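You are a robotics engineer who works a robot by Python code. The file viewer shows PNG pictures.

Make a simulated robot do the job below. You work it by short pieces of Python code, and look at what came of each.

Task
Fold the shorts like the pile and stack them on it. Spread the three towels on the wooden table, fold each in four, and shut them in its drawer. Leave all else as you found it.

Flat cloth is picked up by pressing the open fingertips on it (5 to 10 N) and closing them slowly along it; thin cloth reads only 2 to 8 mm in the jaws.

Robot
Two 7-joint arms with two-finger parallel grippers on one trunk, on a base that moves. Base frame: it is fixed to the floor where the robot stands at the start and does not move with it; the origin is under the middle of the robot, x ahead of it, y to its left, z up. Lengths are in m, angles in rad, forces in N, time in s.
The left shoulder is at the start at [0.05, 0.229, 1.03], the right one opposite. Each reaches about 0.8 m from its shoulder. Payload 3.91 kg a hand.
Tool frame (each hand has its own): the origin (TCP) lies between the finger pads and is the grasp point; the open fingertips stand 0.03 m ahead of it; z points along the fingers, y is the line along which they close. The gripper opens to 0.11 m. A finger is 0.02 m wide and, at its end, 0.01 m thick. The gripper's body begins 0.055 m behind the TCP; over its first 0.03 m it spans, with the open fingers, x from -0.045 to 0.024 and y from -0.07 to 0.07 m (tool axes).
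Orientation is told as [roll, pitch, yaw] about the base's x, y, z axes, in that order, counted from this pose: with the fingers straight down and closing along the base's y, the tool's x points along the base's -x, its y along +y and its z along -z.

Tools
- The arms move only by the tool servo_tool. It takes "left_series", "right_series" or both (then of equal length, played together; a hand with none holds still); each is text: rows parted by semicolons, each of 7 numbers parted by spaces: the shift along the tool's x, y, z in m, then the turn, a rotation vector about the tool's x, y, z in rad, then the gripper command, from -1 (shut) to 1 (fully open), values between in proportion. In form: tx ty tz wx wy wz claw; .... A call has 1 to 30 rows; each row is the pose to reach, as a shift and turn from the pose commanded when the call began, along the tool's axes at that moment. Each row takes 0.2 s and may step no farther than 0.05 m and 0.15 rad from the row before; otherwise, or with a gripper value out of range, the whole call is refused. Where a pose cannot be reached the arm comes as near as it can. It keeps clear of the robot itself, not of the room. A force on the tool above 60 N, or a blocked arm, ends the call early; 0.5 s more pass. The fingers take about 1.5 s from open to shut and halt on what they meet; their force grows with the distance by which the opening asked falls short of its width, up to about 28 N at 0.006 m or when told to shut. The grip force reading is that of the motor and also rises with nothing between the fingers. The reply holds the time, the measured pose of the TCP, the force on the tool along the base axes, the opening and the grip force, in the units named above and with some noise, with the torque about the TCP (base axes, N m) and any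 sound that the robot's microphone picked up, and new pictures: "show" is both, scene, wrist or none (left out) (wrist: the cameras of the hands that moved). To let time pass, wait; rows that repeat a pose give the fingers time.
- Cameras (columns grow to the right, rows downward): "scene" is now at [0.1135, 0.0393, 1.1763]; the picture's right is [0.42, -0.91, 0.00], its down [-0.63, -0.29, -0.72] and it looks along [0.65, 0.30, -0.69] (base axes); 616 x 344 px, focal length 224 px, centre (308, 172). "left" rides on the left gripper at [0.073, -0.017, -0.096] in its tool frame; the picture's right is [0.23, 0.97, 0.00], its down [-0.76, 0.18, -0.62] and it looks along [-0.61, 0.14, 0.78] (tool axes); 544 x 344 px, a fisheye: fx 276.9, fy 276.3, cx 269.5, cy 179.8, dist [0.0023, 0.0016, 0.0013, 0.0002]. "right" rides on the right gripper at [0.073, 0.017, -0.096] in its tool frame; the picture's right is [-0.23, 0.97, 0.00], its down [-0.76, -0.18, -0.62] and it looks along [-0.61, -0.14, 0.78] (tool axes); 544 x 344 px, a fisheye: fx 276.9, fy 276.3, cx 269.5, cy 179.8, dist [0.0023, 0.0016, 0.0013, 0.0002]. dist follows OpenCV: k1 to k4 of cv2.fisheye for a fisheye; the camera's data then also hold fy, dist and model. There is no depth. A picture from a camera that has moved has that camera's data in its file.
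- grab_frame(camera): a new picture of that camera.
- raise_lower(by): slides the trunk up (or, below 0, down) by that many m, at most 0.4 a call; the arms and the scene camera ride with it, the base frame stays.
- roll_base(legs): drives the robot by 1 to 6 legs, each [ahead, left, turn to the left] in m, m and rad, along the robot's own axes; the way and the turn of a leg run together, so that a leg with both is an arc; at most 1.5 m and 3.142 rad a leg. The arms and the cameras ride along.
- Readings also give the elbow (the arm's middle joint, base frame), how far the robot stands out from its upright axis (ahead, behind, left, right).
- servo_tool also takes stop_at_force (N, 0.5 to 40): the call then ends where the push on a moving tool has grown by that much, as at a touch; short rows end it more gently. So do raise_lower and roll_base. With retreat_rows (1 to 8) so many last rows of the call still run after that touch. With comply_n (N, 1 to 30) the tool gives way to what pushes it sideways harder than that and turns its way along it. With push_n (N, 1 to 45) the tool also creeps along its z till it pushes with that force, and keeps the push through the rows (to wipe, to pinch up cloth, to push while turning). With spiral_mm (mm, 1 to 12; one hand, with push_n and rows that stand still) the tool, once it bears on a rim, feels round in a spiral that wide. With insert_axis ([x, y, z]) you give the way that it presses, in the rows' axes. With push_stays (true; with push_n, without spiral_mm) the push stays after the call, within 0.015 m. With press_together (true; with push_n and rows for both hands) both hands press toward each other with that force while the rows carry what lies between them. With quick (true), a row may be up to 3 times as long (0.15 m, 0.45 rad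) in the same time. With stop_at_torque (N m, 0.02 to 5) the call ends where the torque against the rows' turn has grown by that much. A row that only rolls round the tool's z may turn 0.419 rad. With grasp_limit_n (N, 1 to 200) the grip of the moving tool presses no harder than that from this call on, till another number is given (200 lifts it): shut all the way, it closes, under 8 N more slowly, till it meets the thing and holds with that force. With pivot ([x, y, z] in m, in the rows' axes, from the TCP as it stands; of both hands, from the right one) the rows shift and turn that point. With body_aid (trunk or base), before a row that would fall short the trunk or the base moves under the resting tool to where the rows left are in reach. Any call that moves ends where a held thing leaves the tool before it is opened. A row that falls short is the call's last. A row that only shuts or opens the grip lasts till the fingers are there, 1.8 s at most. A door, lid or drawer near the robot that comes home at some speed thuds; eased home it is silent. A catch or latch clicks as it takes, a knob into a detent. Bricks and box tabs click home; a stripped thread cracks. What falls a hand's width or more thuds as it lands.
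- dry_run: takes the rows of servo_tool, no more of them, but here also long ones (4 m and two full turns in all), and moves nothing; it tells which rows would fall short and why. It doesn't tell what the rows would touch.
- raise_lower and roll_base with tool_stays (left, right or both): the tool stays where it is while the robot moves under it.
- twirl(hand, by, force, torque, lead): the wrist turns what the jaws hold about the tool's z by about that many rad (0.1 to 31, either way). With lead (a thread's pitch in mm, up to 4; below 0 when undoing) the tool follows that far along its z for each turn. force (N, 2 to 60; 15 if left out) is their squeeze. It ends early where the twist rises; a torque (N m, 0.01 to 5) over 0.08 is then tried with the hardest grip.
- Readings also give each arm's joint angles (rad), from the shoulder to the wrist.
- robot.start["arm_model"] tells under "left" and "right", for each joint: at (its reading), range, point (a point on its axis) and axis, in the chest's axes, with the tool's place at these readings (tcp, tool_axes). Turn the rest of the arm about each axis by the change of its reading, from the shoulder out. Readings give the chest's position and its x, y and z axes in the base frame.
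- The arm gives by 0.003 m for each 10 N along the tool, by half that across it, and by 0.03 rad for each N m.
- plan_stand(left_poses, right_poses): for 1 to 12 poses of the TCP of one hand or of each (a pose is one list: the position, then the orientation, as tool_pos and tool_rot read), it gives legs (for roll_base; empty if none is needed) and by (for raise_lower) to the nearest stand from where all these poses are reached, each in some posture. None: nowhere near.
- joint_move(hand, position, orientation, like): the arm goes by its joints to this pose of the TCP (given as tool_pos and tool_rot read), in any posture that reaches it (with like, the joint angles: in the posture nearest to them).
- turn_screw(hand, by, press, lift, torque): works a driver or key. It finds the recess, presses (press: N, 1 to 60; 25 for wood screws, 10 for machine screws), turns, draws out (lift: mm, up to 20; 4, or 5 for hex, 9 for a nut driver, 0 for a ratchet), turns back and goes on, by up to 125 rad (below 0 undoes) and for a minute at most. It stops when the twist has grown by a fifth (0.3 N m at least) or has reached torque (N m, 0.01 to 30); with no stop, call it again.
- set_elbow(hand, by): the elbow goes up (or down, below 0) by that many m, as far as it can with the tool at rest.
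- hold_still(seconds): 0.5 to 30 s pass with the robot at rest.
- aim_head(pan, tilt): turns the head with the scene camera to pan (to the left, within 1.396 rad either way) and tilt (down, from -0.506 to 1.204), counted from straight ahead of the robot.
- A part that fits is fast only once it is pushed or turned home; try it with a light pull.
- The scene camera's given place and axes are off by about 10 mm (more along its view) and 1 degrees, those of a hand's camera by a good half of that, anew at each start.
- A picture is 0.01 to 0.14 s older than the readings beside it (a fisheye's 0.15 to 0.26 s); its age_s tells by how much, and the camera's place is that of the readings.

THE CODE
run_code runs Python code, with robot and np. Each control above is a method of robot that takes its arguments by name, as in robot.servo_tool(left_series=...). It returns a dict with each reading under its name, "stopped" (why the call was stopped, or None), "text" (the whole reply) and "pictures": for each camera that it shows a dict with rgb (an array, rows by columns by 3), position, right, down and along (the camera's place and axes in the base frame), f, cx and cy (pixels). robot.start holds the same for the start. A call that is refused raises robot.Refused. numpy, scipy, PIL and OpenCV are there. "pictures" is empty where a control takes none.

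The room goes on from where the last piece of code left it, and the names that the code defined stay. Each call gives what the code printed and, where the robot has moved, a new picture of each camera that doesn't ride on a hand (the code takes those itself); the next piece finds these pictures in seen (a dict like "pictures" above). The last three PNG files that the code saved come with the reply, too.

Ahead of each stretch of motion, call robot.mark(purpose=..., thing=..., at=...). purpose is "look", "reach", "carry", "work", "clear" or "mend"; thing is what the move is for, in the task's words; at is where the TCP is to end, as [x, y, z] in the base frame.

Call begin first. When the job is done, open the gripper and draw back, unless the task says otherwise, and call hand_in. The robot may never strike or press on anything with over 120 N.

Request:
begin()

```text
The code runs in /workdir/runs/start0.
t: 0.0
left_tool_pos: [0.2926, 0.3741, 0.8564]
left_tool_rot: [-0.001, 0.005, -0.002]
left_force: [0.0, 0.0, 0.0]
left_moment: [0.0, 0.0, 0.0]
left_grip_width: 0.1099
left_finger_force: 0.0
left_joint angles: [0.325, 1.841, -0.398, 2.307, 1.728, -1.358, 0.621]
left_elbow: [0.0428, 0.5301, 1.107]
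right_tool_pos: [0.3453, 0.0633, 0.9125]
right_tool_rot: [0.007, 0.003, 0.004]
right_force: [0.0, 0.0, 0.0]
right_moment: [0.0, 0.0, 0.0]
right_grip_width: 0.1099
right_finger_force: 0.0
right_joint angles: [1.689, 0.089, -1.454, 1.752, -1.429, 1.667, -1.468]
right_elbow: [0.3581, -0.2369, 1.069]
trunk travel left (down, up): [-0.25, 0.253]
robot x, y, heading: [0.0019, -0.0028, -0.002]
stands out: [0.41, 0.3, 0.6, 0.3]
chest position: [-0.0, -0.0001, 1.0302]
chest axes: [[1.0, 0.0, 0.0], [0.0, 1.0, 0.0], [0.0, 0.0, 1.0]]
head pan, tilt: [0.436, 0.768]
at 0 s; pictures: scene
```

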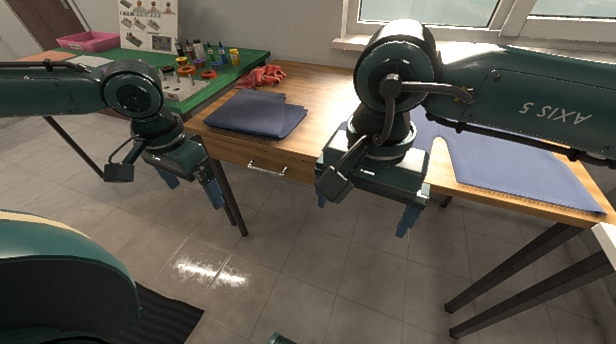

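```python
import json
from PIL import Image
s=robot.start
for k,v in s.items():
    if k not in('pictures','text'): print(k, v)
print(s['pictures'].keys())
for k,v in s['pictures'].items():
    print(k,{a:b for a,b in v.items() if a!='rgb'})
print([m for m in dir(robot) if not m.startswith('_')])
def save(p,name,sc=2):
    im=Image.fromarray(p['rgb'] if isinstance(p,dict) else p)
    im=im.resize((im.width*sc,im.height*sc),Image.LANCZOS)
    im.save(name)
save(s['pictures']['scene'],'a.png',3)
L=robot.grab_frame(camera='left');R=robot.grab_frame(camera='right')
print(L.keys(), L['text'])
save(L['pictures']['left'],'b.png');save(R['pictures']['right'],'c.png')
```

```text
stopped None
t 0.0
left_tool_pos [0.2926, 0.3741, 0.8564]
left_tool_rot [-0.001, 0.005, -0.002]
left_force [0.0, 0.0, 0.0]
left_moment [0.0, 0.0, 0.0]
left_grip_width 0.1099
left_finger_force 0.0
left_joint angles [0.325, 1.841, -0.398, 2.307, 1.728, -1.358, 0.621]
left_elbow [0.0428, 0.5301, 1.107]
right_tool_pos [0.3453, 0.0633, 0.9125]
right_tool_rot [0.007, 0.003, 0.004]
right_force [0.0, 0.0, 0.0]
right_moment [0.0, 0.0, 0.0]
right_grip_width 0.1099
right_finger_force 0.0
right_joint angles [1.689, 0.089, -1.454, 1.752, -1.429, 1.667, -1.468]
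right_elbow [0.3581, -0.2369, 1.069]
trunk travel left (down, up) [-0.25, 0.253]
robot x, y, heading [0.0019, -0.0028, -0.002]
stands out [0.41, 0.3, 0.6, 0.3]
chest position [-0.0, -0.0001, 1.0302]
chest axes [[1.0, 0.0, 0.0], [0.0, 1.0, 0.0], [0.0, 0.0, 1.0]]
head pan, tilt [0.436, 0.768]
arm_model {'left': {'at': [0.3255, 1.84167, -0.39724, 2.30663, 1.7284, -1.35804, 0.62099], 'range': [[-1.15192, 2.96706], [-0.40143, 2.56563], [-2.56563, 2.56563], [0.03491, 2.51327], [-2.86234, 2.86234], [-2.00713, 2.00713], [-3.00197, 3.00197]], 'point': [[0.05, 0.1646, 0.0], [0.05, 0.229, 0.0], [0.042, 0.3186, 0.0236], [0.0433, 0.5298, 0.0774], [0.1316, 0.4907, 0.0599], [0.2934, 0.3745, 0.0164], [0.2932, 0.3743, -0.0386]], 'axis': [[0.0, -1.0, 0.0], [0.9475, 0.0, 0.3197], [0.0856, -0.9635, -0.2536], [-0.0826, 0.2468, -0.9656], [-0.7935, 0.5699, 0.2135], [-0.5826, -0.8128, 0.0046], [0.0047, 0.0023, 1.0]], 'slides': [False, False, False, False, False, False, False], 'tcp': [0.2925, 0.374, -0.1736], 'tool_axes': [[-1.0, 0.0009, 0.0047], [0.0009, 1.0, -0.0023], [-0.0047, -0.0023, -1.0]]}, 'right': {'at': [1.68878, 0.08849, -1.45368, 1.75179, -1.42873, 1.66696, -1.46782], 'range': [[-1.15192, 2.96706], [-0.40143, 2.56563], [-2.56563, 2.56563], [0.03491, 2.51327], [-2.86234, 2.86234], [-2.00713, 2.00713], [-3.00197, 3.00197]], 'point': [[0.05, -0.1646, 0.0], [0.05, -0.229, 0.0], [0.142, -0.2372, 0.0109], [0.3581, -0.2366, 0.0389], [0.3677, -0.1399, 0.0516], [0.3461, 0.0619, 0.0726], [0.3459, 0.0623, 0.0176]], 'axis': [[0.0, -1.0, 0.0], [0.1178, 0.0, -0.993], [0.9892, -0.0884, 0.1173], [-0.1272, -0.1165, 0.985], [-0.1058, 0.989, 0.1033], [-0.9943, -0.1067, 0.0028], [-0.0035, 0.007, -1.0]], 'slides': [False, False, False, False, False, False, False], 'tcp': [0.3454, 0.0632, -0.1174], 'tool_axes':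 [[-1.0, -0.004, 0.0035], [-0.004, 1.0, 0.007], [-0.0035, 0.007, -1.0]]}}
dict_keys(['scene', 'right', 'left'])
scene {'position': array([0.1135, 0.0393, 1.1763]), 'right': array([ 0.4225, -0.9064,  0.    ]), 'down': array([-0.6296, -0.2935, -0.7194]), 'along': array([ 0.652 ,  0.3039, -0.6946]), 'f': 223.5, 'cx': 308.0, 'cy': 172.0, 'age_s': 0.088}
right {'position': array([0.2737, 0.0794, 1.0087]), 'right': array([0.2214, 0.9752, 0.0044]), 'down': array([ 0.7654, -0.1766,  0.6189]), 'along': array([ 0.6043, -0.1336, -0.7855]), 'f': 276.9, 'cx': 269.5, 'cy': 179.8, 'fy': 276.3, 'dist': array([0.0023, 0.0016, 0.0013, 0.0002]), 'model': 'fisheye', 'age_s': 0.163}
left {'position': array([0.2209, 0.3576, 0.9521]), 'right': array([-0.2281,  0.9736, -0.0024]), 'down': array([0.765 , 0.1807, 0.6182]), 'along': array([ 0.6024,  0.1392, -0.786 ]), 'f': 276.9, 'cx': 269.5, 'cy': 179.8, 'fy': 276.3, 'dist': array([0.0023, 0.0016, 0.0013, 0.0002]), 'model': 'fisheye', 'age_s': 0.242}
['Refused', 'start']
dict_keys(['stopped', 'text', 'taken', 'pictures']) taken
at 0 s; pictures: a.png, b.png, c.png
```

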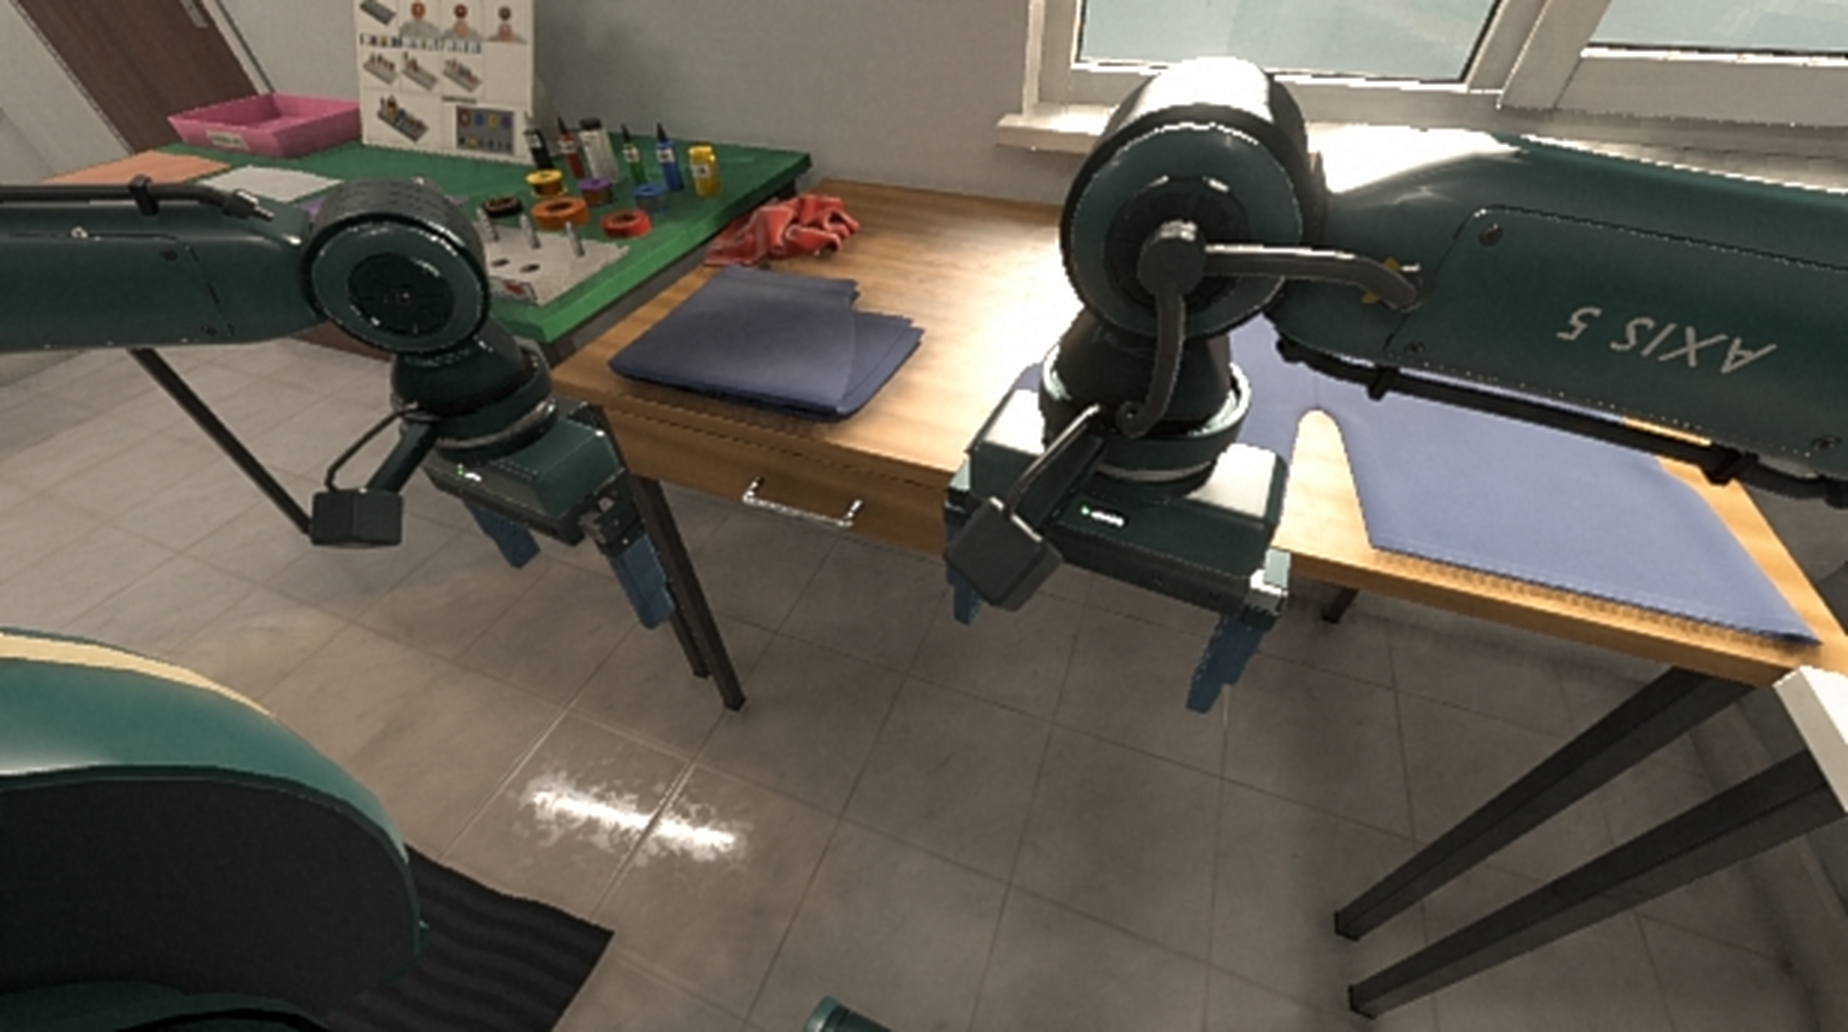

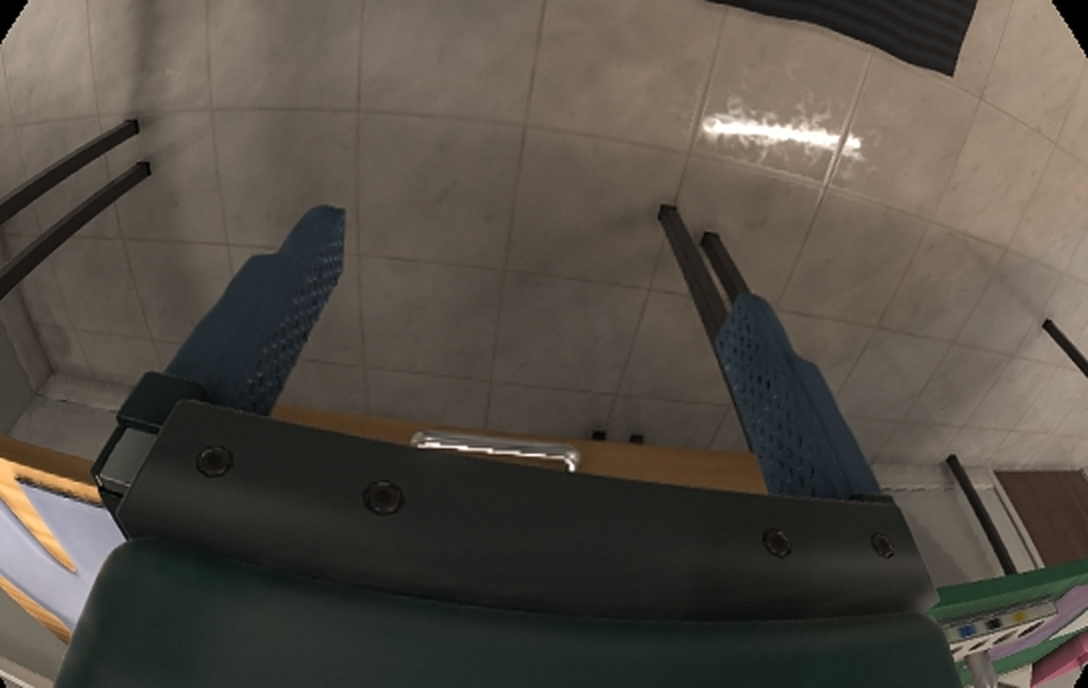

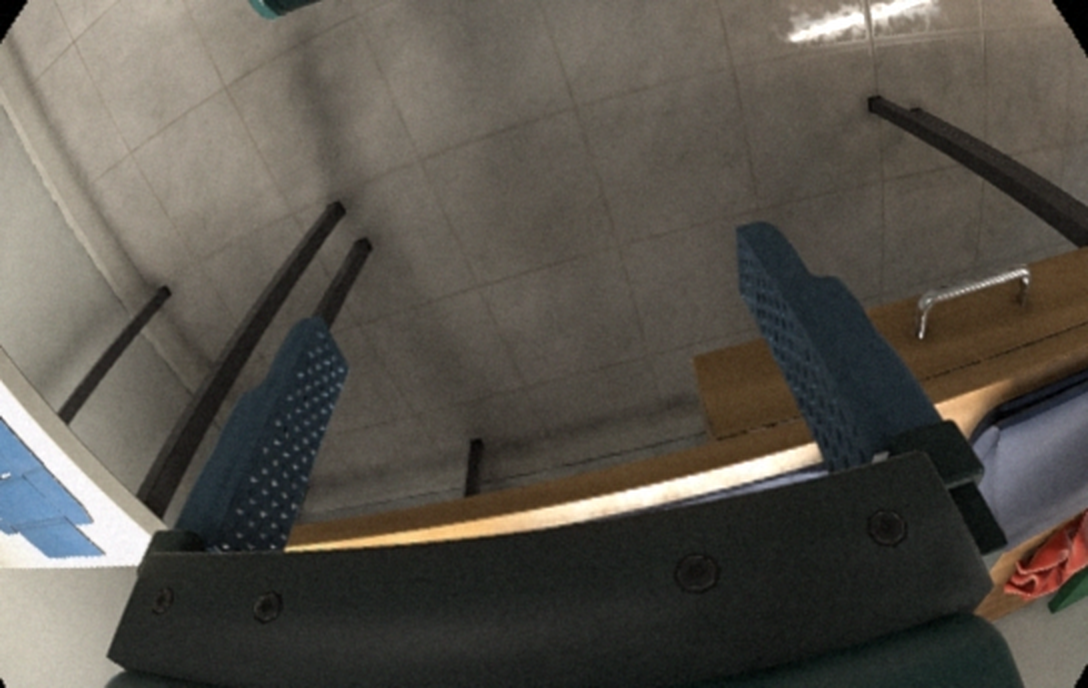

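```python
import cv2
from scipy.spatial.transform import Rotation as Rot
def ray(p,u,v):
    if p.get('model')=='fisheye':
        K=np.array([[p['f'],0,p['cx']],[0,p['fy'],p['cy']],[0,0,1.]])
        x,y=cv2.fisheye.undistortPoints(np.array([[[u,v]]],float),K,np.array(p['dist'],float))[0,0]
    else:
        x=(u-p['cx'])/p['f'];y=(v-p['cy'])/p['f']
    d=np.array(p['along'])+x*np.array(p['right'])+y*np.array(p['down'])
    return d/np.linalg.norm(d)
def hit(p,u,v,z):
    d=ray(p,u,v);o=np.array(p['position']);return o+d*(z-o[2])/d[2]
def proj(p,P):
    P=np.asarray(P,float);q=P-np.array(p['position'])
    X=q@np.array(p['right']);Y=q@np.array(p['down']);Z=q@np.array(p['along'])
    if p.get('model')=='fisheye':
        r=np.hypot(X,Y)+1e-12;th=np.arctan2(r,Z);k=p['dist']
        td=th*(1+k[0]*th**2+k[1]*th**4+k[2]*th**6+k[3]*th**8)
        return np.stack([p['cx']+p['f']*td*X/r,p['cy']+p['fy']*td*Y/r],-1)
    Z=np.where(Z>1e-3,Z,np.nan)
    return np.stack([p['cx']+p['f']*X/Z,p['cy']+p['f']*Y/Z],-1)
P0=robot.start['pictures']['scene']
robot.mark(purpose='look',thing='the table, shorts and towels',at=[0.3453,0.0633,0.9125])
r=robot.aim_head(pan=-0.75,tilt=0.55)
P1=r['pictures']['scene'];save(P1,'a.png',3)
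print(r['text'])
```

```text
t: 1.8
left_tool_pos: [0.2926, 0.3741, 0.8564]
left_tool_rot: [-0.001, 0.005, -0.002]
left_force: [0.0, 0.0, 0.1]
left_moment: [0.01, 0.01, 0.0]
left_grip_width: 0.1099
left_finger_force: 0.0
left_joint angles: [0.325, 1.841, -0.398, 2.307, 1.728, -1.358, 0.621]
left_elbow: [0.0428, 0.5301, 1.107]
right_tool_pos: [0.3453, 0.0633, 0.9125]
right_tool_rot: [0.007, 0.003, 0.004]
right_force: [0.1, -0.1, 0.1]
right_moment: [0.02, 0.01, 0.0]
right_grip_width: 0.1099
right_finger_force: 0.1
right_joint angles: [1.689, 0.089, -1.454, 1.752, -1.429, 1.667, -1.468]
right_elbow: [0.3581, -0.2369, 1.069]
trunk travel left (down, up): [-0.25, 0.253]
robot x, y, heading: [0.0019, -0.0028, -0.002]
stands out: [0.41, 0.3, 0.6, 0.3]
chest position: [-0.0, -0.0001, 1.0302]
chest axes: [[1.0, 0.0, 0.0], [0.0, 1.0, 0.0], [0.0, 0.0, 1.0]]
head pan, tilt: [-0.749, 0.55]
at 2 s; pictures: scene, a.png
```

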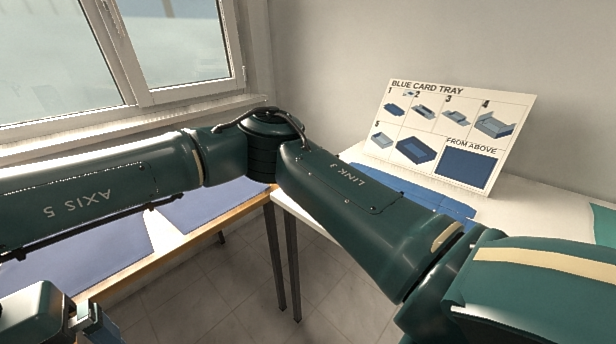

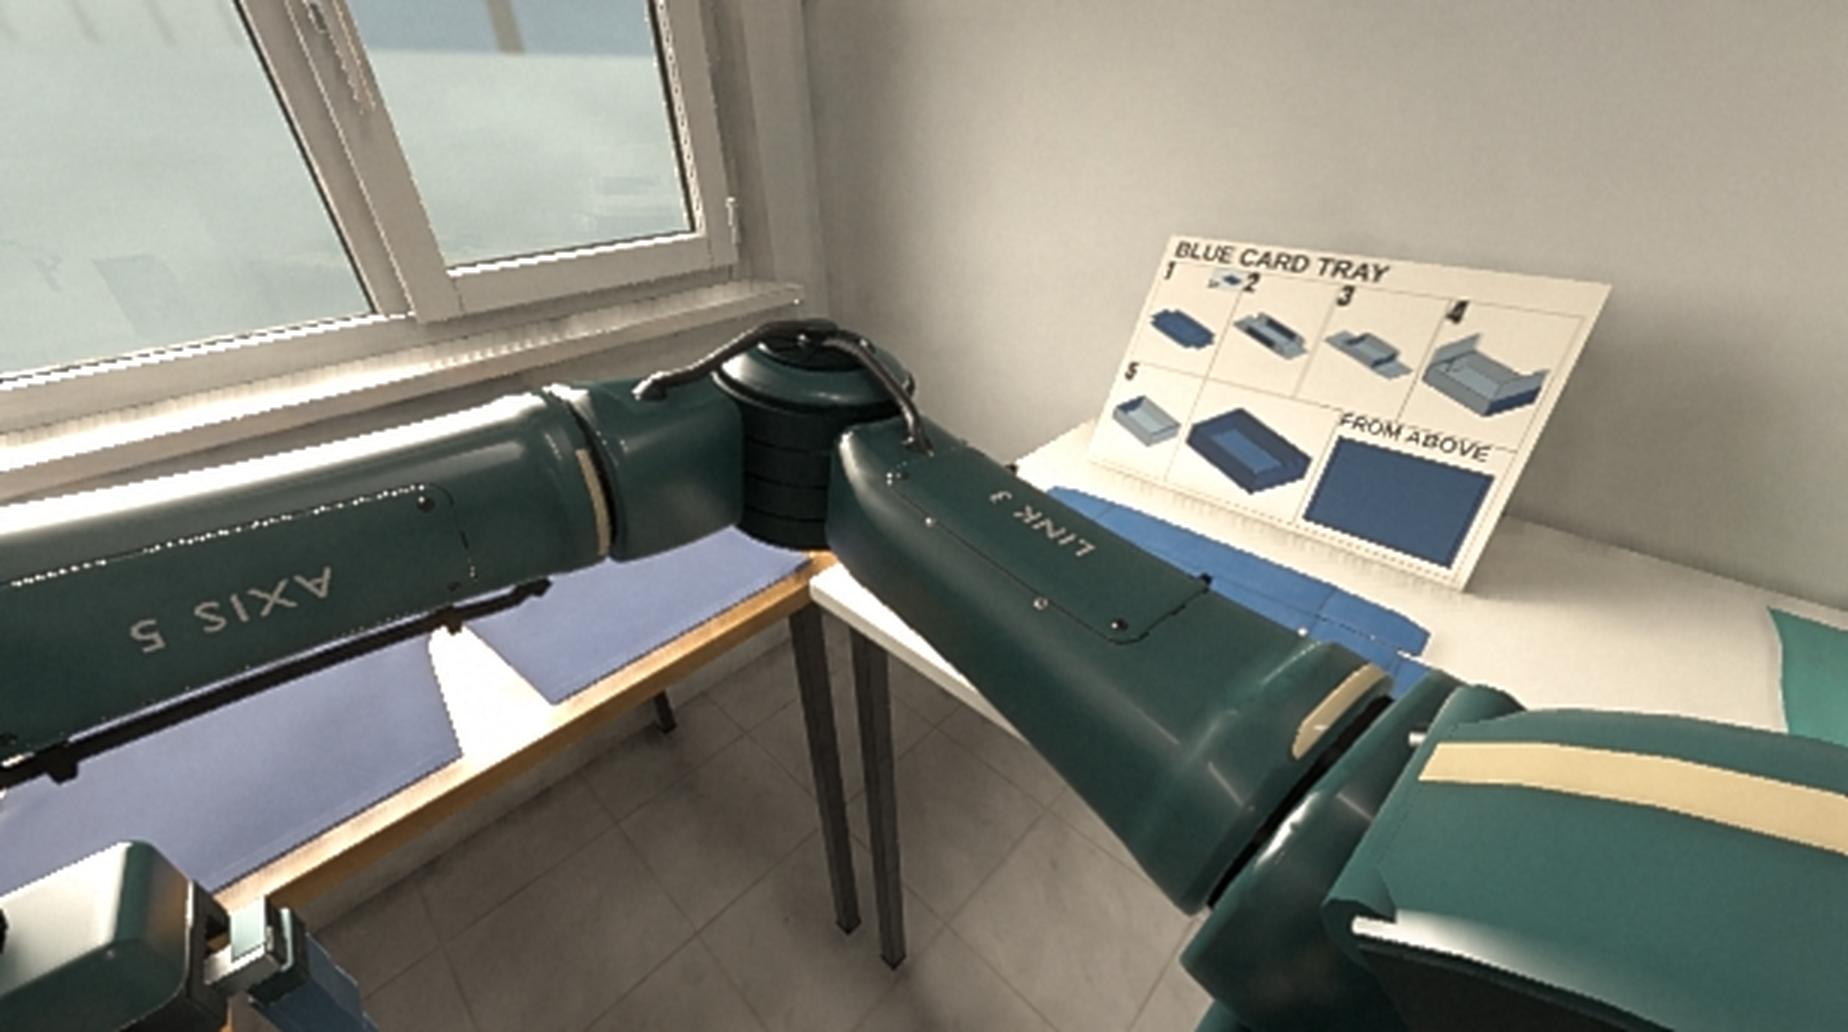

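```python
np.set_printoptions(precision=3,suppress=True,linewidth=150)
def tri(obs):
    A=np.zeros((3,3));b=np.zeros(3)
    for p,u,v in obs:
        d=ray(p,u,v);M=np.eye(3)-np.outer(d,d);A+=M;b+=M@np.array(p['position'])
    return np.linalg.solve(A,b)
print('legs',hit(P0,245,236,0),hit(P0,449,312,0),hit(P0,454,338,0),hit(P1,283,310,0),hit(P1,297,322,0),hit(P1,222,244,0),hit(P0,444,207,0))
for z in(0.72,0.75,0.78):
  print(z,'wood FL',hit(P0,183,125,z),'BL',hit(P0,274,60,z),'front',hit(P0,440,185,z),hit(P0,600,221,z),'white',hit(P1,271,193,z),hit(P1,330,230,z))
PR=robot.start['pictures']['right'];PL=robot.start['pictures']['left']
print('handle',tri([(P0,249,167),(PR,1025/2,272/2),(PL,573/2,455/2)]),tri([(P0,283,175),(PR,925/2,300/2),(PL,418/2,437/2)]))
print(robot.dry_run(right_series='0.05 -0.43 0.05 0 0 0 1')['text'])
```

```text
legs [0.574 0.66  0.   ] [ 0.652 -0.425  0.   ] [ 0.554 -0.445  0.   ] [ 0.634 -0.388  0.   ] [ 0.543 -0.404  0.   ] [ 1.25  -0.347  0.   ] [ 1.295 -0.389  0.   ]
0.72 wood FL [0.574 0.772 0.72 ] BL [1.347 0.844 0.72 ] front [ 0.649 -0.115  0.72 ] [ 0.684 -0.466  0.72 ] white [ 0.66  -0.407  0.72 ] [ 0.398 -0.43   0.72 ]
0.75 wood FL [0.544 0.724 0.75 ] BL [1.266 0.791 0.75 ] front [ 0.614 -0.105  0.75 ] [ 0.647 -0.433  0.75 ] white [ 0.625 -0.386  0.75 ] [ 0.38  -0.407  0.75 ]
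0.78 wood FL [0.513 0.676 0.78 ] BL [1.185 0.738 0.78 ] front [ 0.579 -0.094  0.78 ] [ 0.609 -0.4    0.78 ] white [ 0.59  -0.365  0.78 ] [ 0.361 -0.384  0.78 ]
handle [0.515 0.448 0.685] [0.532 0.335 0.678]
every row is in reach
at 2 s; pictures: scene
```

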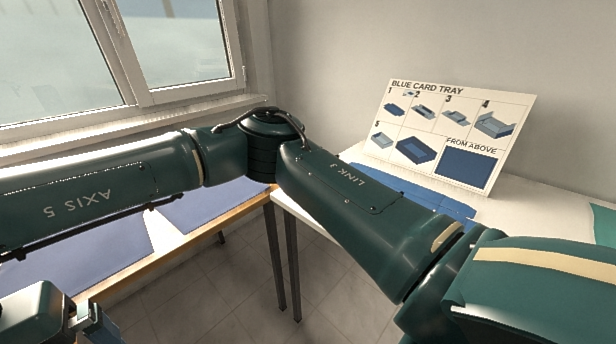

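```python
from scipy.spatial.transform import Slerp
from scipy.interpolate import PchipInterpolator
R0=np.diag([-1.,1,-1])
def RPY(r=0,p=0,y=0): return Rot.from_euler('xyz',[r,p,y]).as_matrix()@R0
def toRPY(R): return Rot.from_matrix(R@R0).as_euler('xyz')
ST={'r':robot.start,'grip':{'left':1.0,'right':1.0}}
def upd(r):
    if 'left_tool_pos' in r: ST['r']=r
    return r
upd(r)
def pos(h): return np.array(ST['r'][h+'_tool_pos'])
def ori(h): return RPY(*ST['r'][h+'_tool_rot'])
def brief(r=None):
    r=r or ST['r']
    print('t',r['t'],'stopped',r['stopped'],'base',r['robot x, y, heading'],'chestz',r['chest position'][2])
    for h in('left','right'):
        print(' ',h,r[h+'_tool_pos'],r[h+'_tool_rot'],'F',r[h+'_force'],'w',r[h+'_grip_width'],'gf',r[h+'_finger_force'],'elb',r[h+'_elbow'])
    ex=[l for l in r['text'].split('\n') if not any(l.startswith(k) for k in('t:','left_','right_','trunk travel','robot x','stands out','chest ','head pan'))]
    if ex: print('  >>',ex)
def path(h,wps,step=0.04,rstep=0.13,n=None,ease=True):
    """wps: list of (pos,R or None,grip or None); smooth path from the present pose; returns list of (p,R,g)"""
    P=[pos(h)];Rs=[ori(h)];G=[ST['grip'][h]]
    for w in wps:
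        P.append(np.array(w[0],float) if w[0] is not None else P[-1]);Rs.append(w[1] if len(w)>1 and w[1] is not None else Rs[-1]);G.append(w[2] if len(w)>2 and w[2] is not None else G[-1])
    P=np.array(P);RR=Rot.from_matrix(np.array(Rs))
    seg=[max(np.linalg.norm(P[i+1]-P[i])/step,(RR[i].inv()*RR[i+1]).magnitude()/rstep,0.3) for i in range(len(P)-1)]
    s=np.concatenate([[0],np.cumsum(seg)])
    f=PchipInterpolator(s,P) if len(P)>2 else (lambda t:np.array([np.interp(t,s,P[:,k]) for k in range(3)]).T)
    sl=Slerp(s,RR)
    N=n or int(np.ceil(s[-1]))+(1 if ease else 0)
    while True:
        u=np.arange(1,N+1)/N
        if ease and N>3:
            v=np.ones(N);v[0]=0.6;v[-1]=0.45;u=np.cumsum(v)/v.sum()
        t=np.clip(u*s[-1],0,s[-1]);pp=f(t);rr=sl(t)
        d=np.linalg.norm(np.diff(np.vstack([P[:1],pp]),axis=0),axis=1).max()
        ra=Rot.concatenate([RR[0],rr]);a=(ra[:-1].inv()*ra[1:]).magnitude().max()
        if (d<0.049 and a<0.145) or n: break
        N+=1
    return [(pp[i],rr[i].as_matrix(),float(np.interp(t[i],s,G))) for i in range(N)]
def rows(h,poses,base=None):
    p0,Rb=base or (pos(h),ori(h));out=[]
    for p,R,g in poses:
        d=Rb.T@(p-p0);w=Rot.from_matrix(Rb.T@R).as_rotvec()
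        out.append(' '.join('%.4f'%x for x in (*d,*w,np.clip(g,-1,1))))
    return '; '.join(out)
def play(L=None,R=None,dry=False,**kw):
    a={}
    if L and R:
        n=max(len(L),len(R));L=L+[L[-1]]*(n-len(L));R=R+[R[-1]]*(n-len(R))
    n=len(L or R)
    if dry:
        k=int(np.ceil(n/30));idx=list(range(n-1,-1,-k))[::-1]
        if L:a['left_series']=rows('left',[L[i] for i in idx])
        if R:a['right_series']=rows('right',[R[i] for i in idx])
        t=robot.dry_run(**a)['text'];print('dry:',t);return t
    for i in range(0,n,30):
        if L:a['left_series']=rows('left',L[i:i+30])
        if R:a['right_series']=rows('right',R[i:i+30])
        r=upd(robot.servo_tool(**a,**kw))
        if L:ST['grip']['left']=L[i:i+30][-1][2]
        if R:ST['grip']['right']=R[i:i+30][-1][2]
        if r['stopped']:break
    return r
def move(left=None,right=None,dry=False,step=0.04,rstep=0.13,**kw):
    L=path('left',left,step,rstep) if left else None;R=path('right',right,step,rstep) if right else None
    if L and R:
        n=max(len(L),len(R));L=path('left',left,step,rstep,n=n);R=path('right',right,step,rstep,n=n)
    return play(L,R,dry=dry,**kw)
def snap(c='scene'): return robot.grab_frame(camera=c)['pictures'][c]
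robot.mark(purpose='look',thing='the shorts, the pile and the towels',at=[0.27,-0.36,1.06])
upd(robot.raise_lower(by=0.22))
r=move(right=[([0.27,-0.36,1.07],RPY())]);brief()
r=upd(robot.aim_head(pan=0.15,tilt=0.68));P2=r['pictures']['scene'];save(P2,'a.png',3)
```

```text
t 7.9 stopped None base [0.0019, -0.0028, -0.002] chestz 1.2493
  left [0.2924, 0.3739, 1.076] [-0.003, 0.005, -0.002] F [0.0, -0.5, 0.1] w 0.1099 gf 0.0 elb [0.0429, 0.5301, 1.3269]
  right [0.2702, -0.36, 1.0712] [0.003, -0.002, 0.003] F [0.3, -0.3, 0.4] w 0.1099 gf 0.0 elb [0.0282, -0.5391, 1.2541]
  >> ["right joints allow a turn about the tool's z of: [5.411, -0.524]"]
at 9 s; pictures: scene, a.png
```

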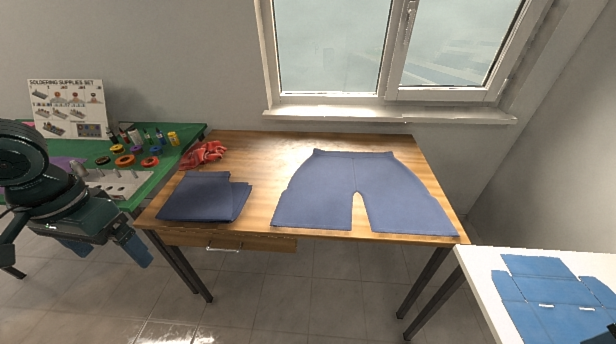

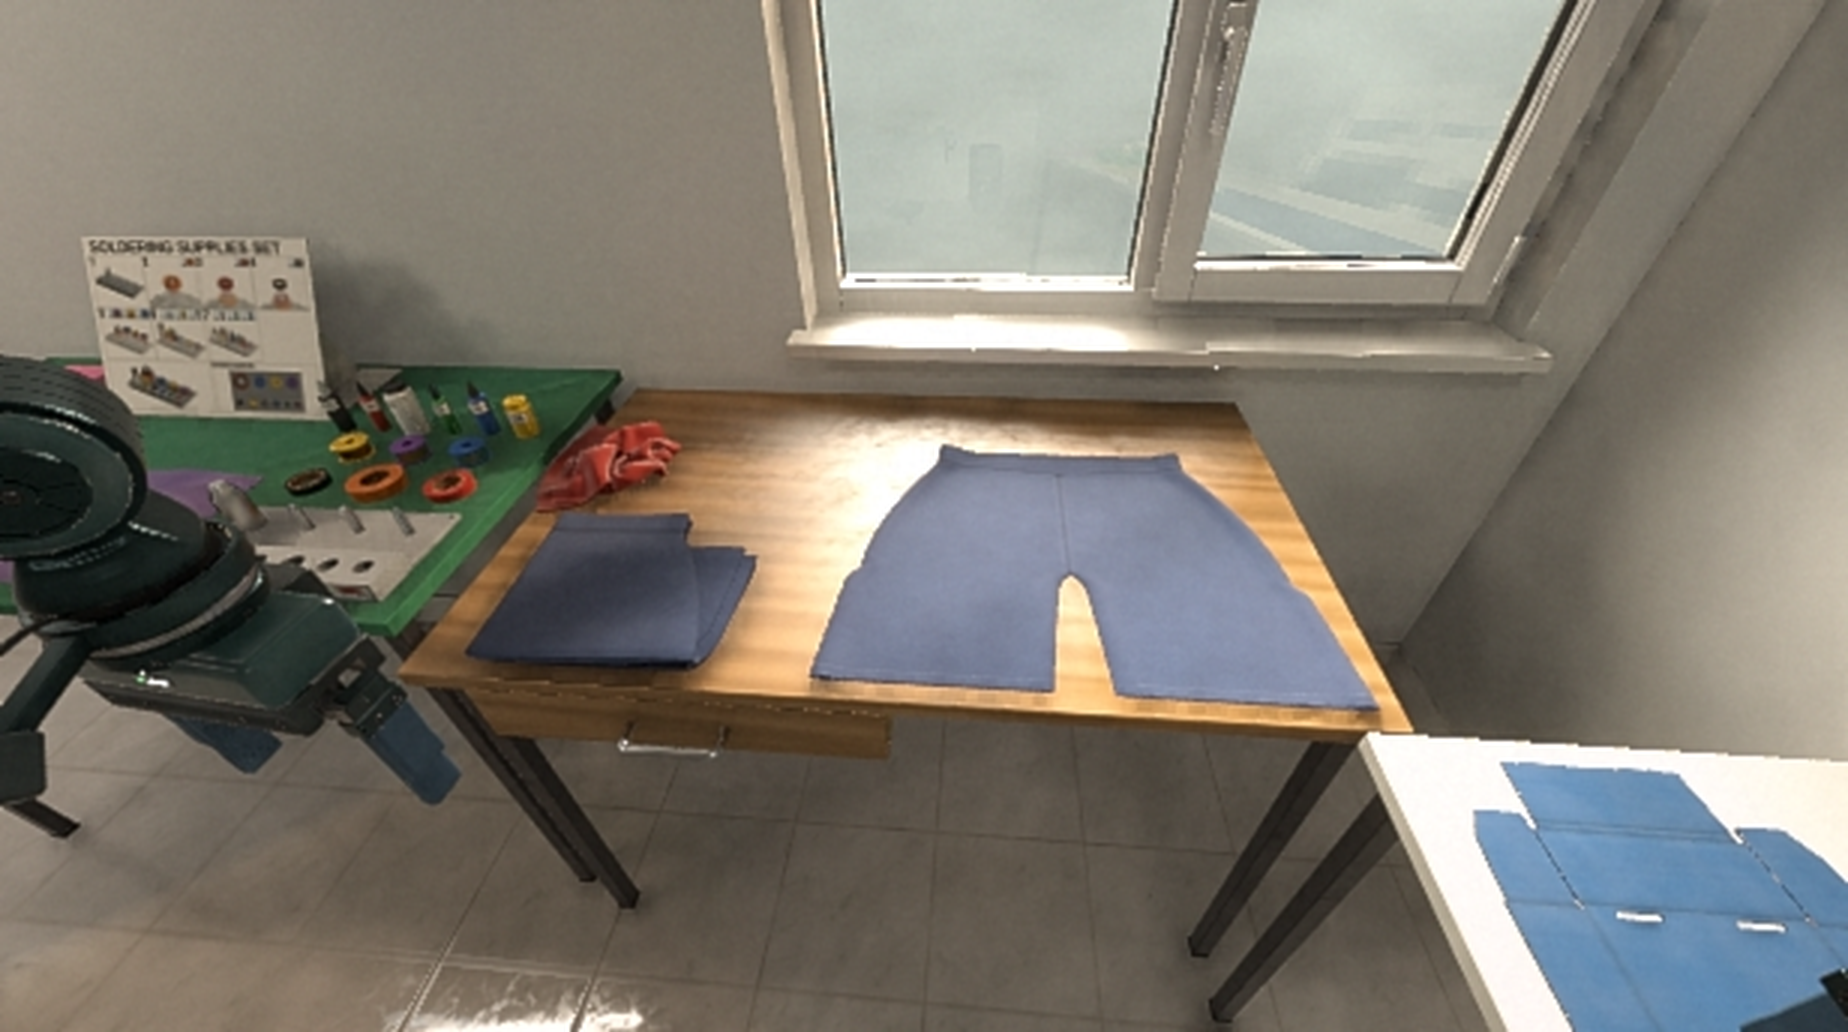

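```python
from PIL import ImageDraw
def top(p,x0,x1,y0,y1,z,res=0.001,grid=0.05,name=None,gain=1.0,pts=None):
    xs=np.arange(x1,x0,-res);ys=np.arange(y1,y0,-res)
    X,Y=np.meshgrid(xs,ys,indexing='ij');Pw=np.stack([X,Y,np.full_like(X,z)],-1)
    uv=np.nan_to_num(proj(p,Pw),nan=-99).astype(np.float32)
    im=cv2.remap(p['rgb'],uv[...,0]-0.0,uv[...,1]-0.0,cv2.INTER_CUBIC)
    im=np.clip(im*gain,0,255).astype(np.uint8) if gain!=1 else im
    I=Image.fromarray(im);d=ImageDraw.Draw(I,'RGBA')
    if grid:
        for x in np.arange(np.ceil(x0/grid)*grid,x1,grid):
            d.line([(0,(x1-x)/res),(I.width,(x1-x)/res)],fill=(255,255,255,50));d.text((2,(x1-x)/res-11),'%.2f'%x,fill=(255,255,0,255))
        for y in np.arange(np.ceil(y0/grid)*grid,y1,grid):
            d.line([((y1-y)/res,0),((y1-y)/res,I.height)],fill=(255,255,255,50));d.text(((y1-y)/res+2,2),'%.2f'%y,fill=(255,255,0,255))
    for q in pts or []:
        u,v=(y1-q[1])/res,(x1-q[0])/res;d.ellipse([u-4,v-4,u+4,v+4],outline=(0,255,0,255))
    if name:I.save(name)
    return im
def avg(c='scene',n=4):
    ps=[snap(c) for _ in range(n)];p=dict(ps[-1]);p['rgb']=np.mean([q['rgb'] for q in ps],0).round().astype(np.uint8);return p
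def crop(p,u0,v0,u1,v1,name,sc=6,gam=1.0):
    a=p['rgb'][v0:v1,u0:u1]
    if gam!=1:a=(255*(a/255.)**gam).astype(np.uint8)
    Image.fromarray(a).resize(((u1-u0)*sc,(v1-v0)*sc),Image.BICUBIC).save(name)
P2=avg()
print('FL',tri([(P0,183,125),(P2,134,225)]),'BL',tri([(P0,274,60),(P2,212,130)]),'hem',tri([(P0,457,182),(P2,372,231)]),tri([(P0,606,213),(P2,459,236)]))
top(P2,0.45,1.4,-0.6,0.9,0.75,name='a.png')
crop(P2,140,125,270,235,'b.png',8,0.7)
r=upd(robot.aim_head(pan=1.15,tilt=0.55));P3=avg();save(P3,'c.png',3)
```

```text
FL [0.513 0.675 0.781] BL [1.182 0.734 0.781] hem [ 0.608 -0.131  0.78 ] [ 0.614 -0.397  0.8  ]
at 11 s; pictures: scene, a.png, b.png, c.png
```

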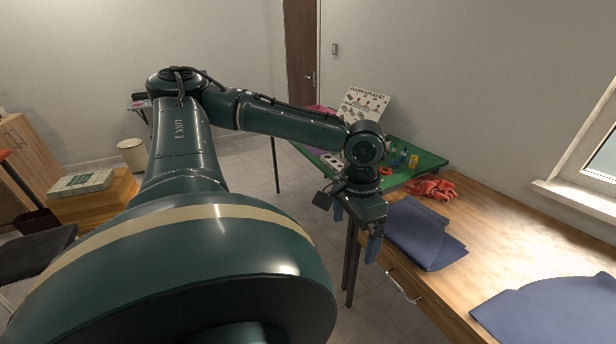

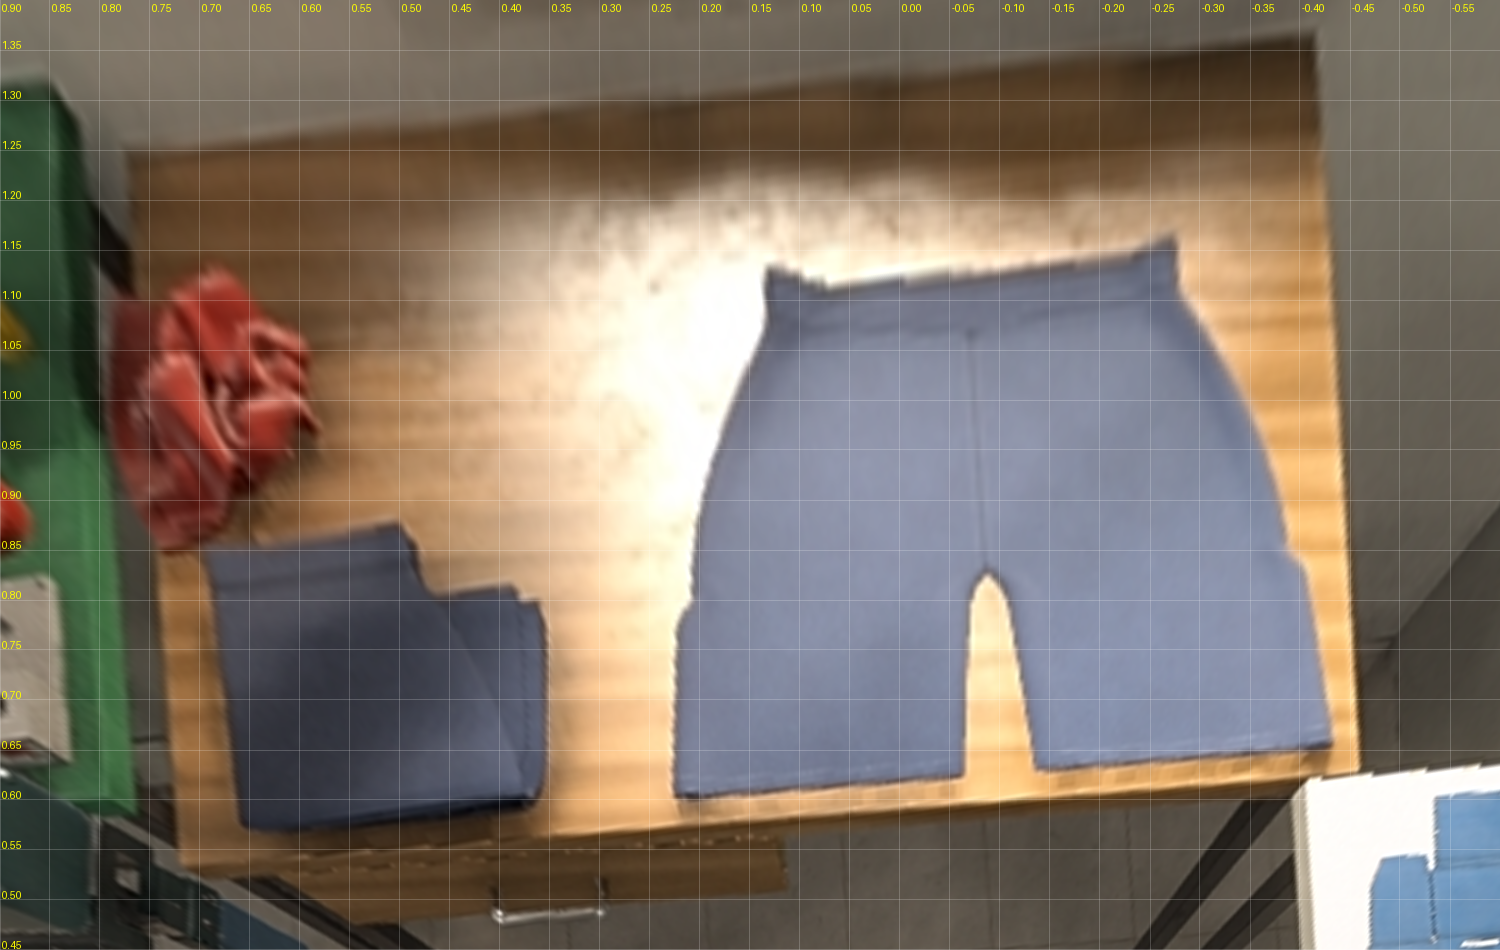

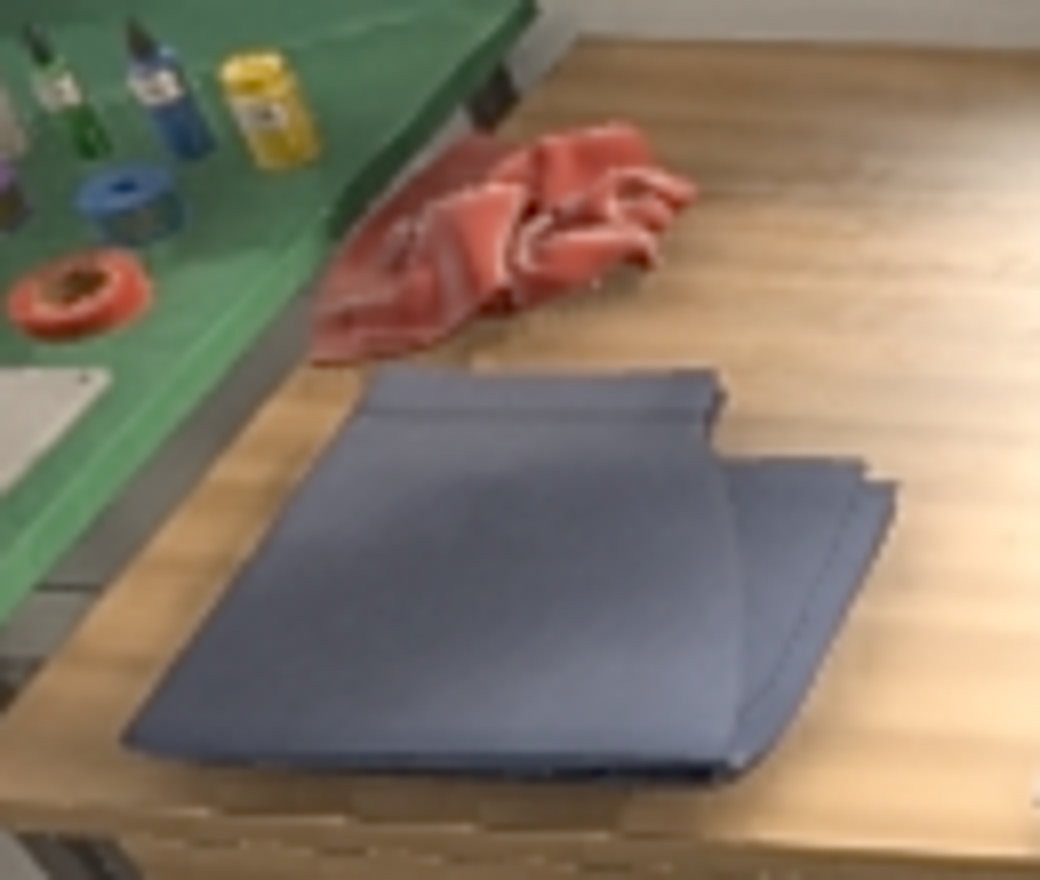

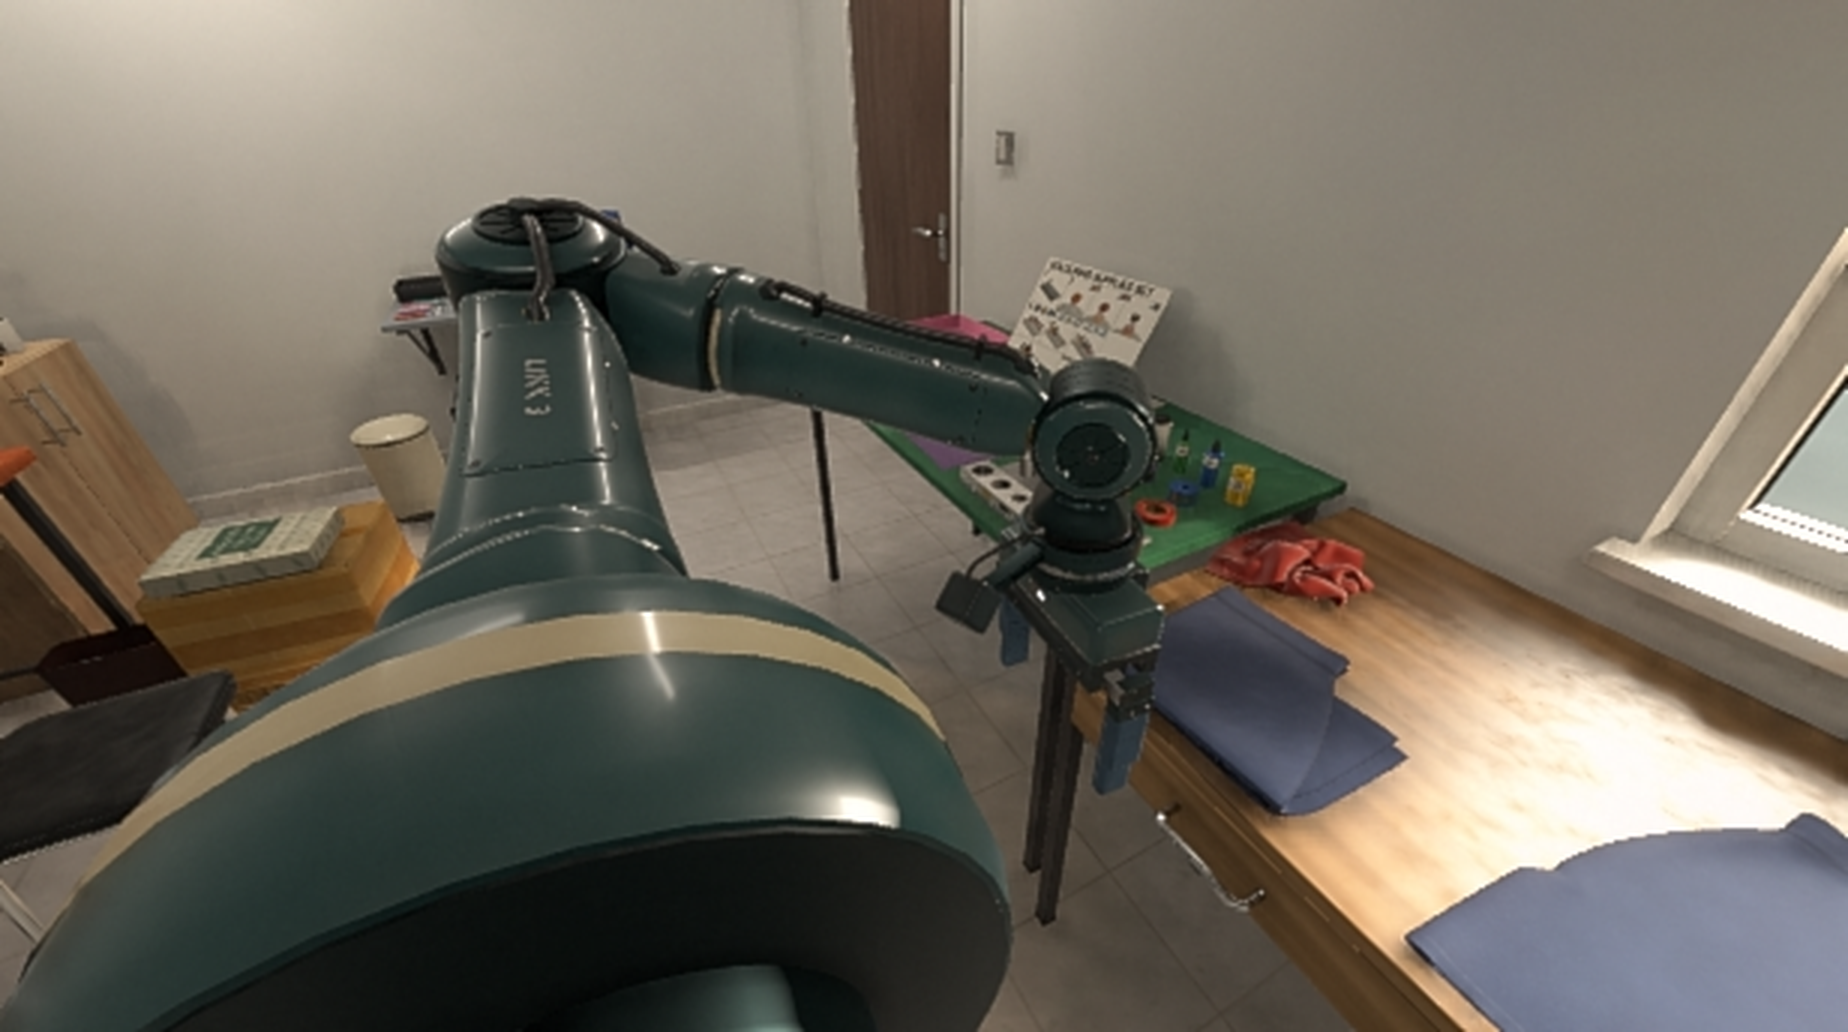

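```python
from scipy.optimize import least_squares
AM=robot.start['arm_model']
def fk(h,q,all=False):
    m=AM[h];R=np.eye(3);t=np.zeros(3);pts=[]
    for i in range(7):
        a=np.array(m['axis'][i]);a=a/np.linalg.norm(a);p=np.array(m['point'][i])
        pts.append(R@p+t)
        th=q[i]-m['at'][i];K=np.array([[0,-a[2],a[1]],[a[2],0,-a[0]],[-a[1],a[0],0]])
        Ri=np.eye(3)+np.sin(th)*K+(1-np.cos(th))*K@K
        t=t+R@(p-Ri@p);R=R@Ri
    P=R@np.array(m['tcp'])+t;Rt=R@np.array(m['tool_axes']).T
    return (P,Rt,np.array(pts)) if all else (P,Rt)
def Q(h): return np.array(ST['r'][h+'_joint angles'])
for h in('left','right'):
    P,R,pts=fk(h,Q(h),True);print(h,Q(h),P+ST['r']['chest position'],toRPY(R),pos(h));print(pts)
    P,R,pts=fk(h,np.zeros(7),True);print('zero',P,R,pts)
print(ST['r']['stands out'])
r=upd(robot.aim_head(pan=0.0,tilt=1.2));P4=avg();save(P4,'a.png',2)
top(P2,0.45,1.3,-0.55,0.85,0.78,name='b.png')
```

```text
left [ 0.33   1.841 -0.4    2.307  1.73  -1.36   0.621] [0.292 0.374 1.076] [-0.003  0.005 -0.   ] [0.292 0.374 1.076]
[[ 0.05   0.165  0.   ]
 [ 0.05   0.229  0.   ]
 [ 0.042  0.319  0.024]
 [ 0.043  0.53   0.077]
 [ 0.131  0.491  0.06 ]
 [ 0.293  0.375  0.017]
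 [ 0.293  0.374 -0.038]]
zero [ 0.05   0.229 -0.8  ] [[-1.  0. -0.]
 [ 0.  1.  0.]
 [ 0.  0. -1.]] [[ 0.05   0.165  0.   ]
 [ 0.05   0.229  0.   ]
 [ 0.05   0.229 -0.093]
 [ 0.07   0.229 -0.31 ]
 [ 0.05   0.229 -0.406]
 [ 0.05   0.229 -0.61 ]
 [ 0.05   0.229 -0.665]]
right [ 1.485  1.705 -1.442  2.409 -1.529  1.59  -2.44 ] [ 0.27  -0.359  1.071] [ 0.002 -0.     0.004] [ 0.27  -0.36   1.071]
[[ 0.05  -0.165  0.   ]
 [ 0.05  -0.229  0.   ]
 [ 0.038 -0.321  0.001]
 [ 0.028 -0.539  0.004]
 [ 0.114 -0.492  0.007]
 [ 0.27  -0.36   0.011]
 [ 0.27  -0.36  -0.044]]
zero [ 0.05  -0.229 -0.8  ] [[-1.  0. -0.]
 [ 0.  1.  0.]
 [ 0.  0. -1.]] [[ 0.05  -0.165  0.   ]
 [ 0.05  -0.229  0.   ]
 [ 0.05  -0.229 -0.093]
 [ 0.07  -0.229 -0.31 ]
 [ 0.05  -0.229 -0.406]
 [ 0.05  -0.229 -0.61 ]
 [ 0.05  -0.229 -0.665]]
[0.34, 0.3, 0.6, 0.6]
at 13 s; pictures: scene, a.png, b.png
```

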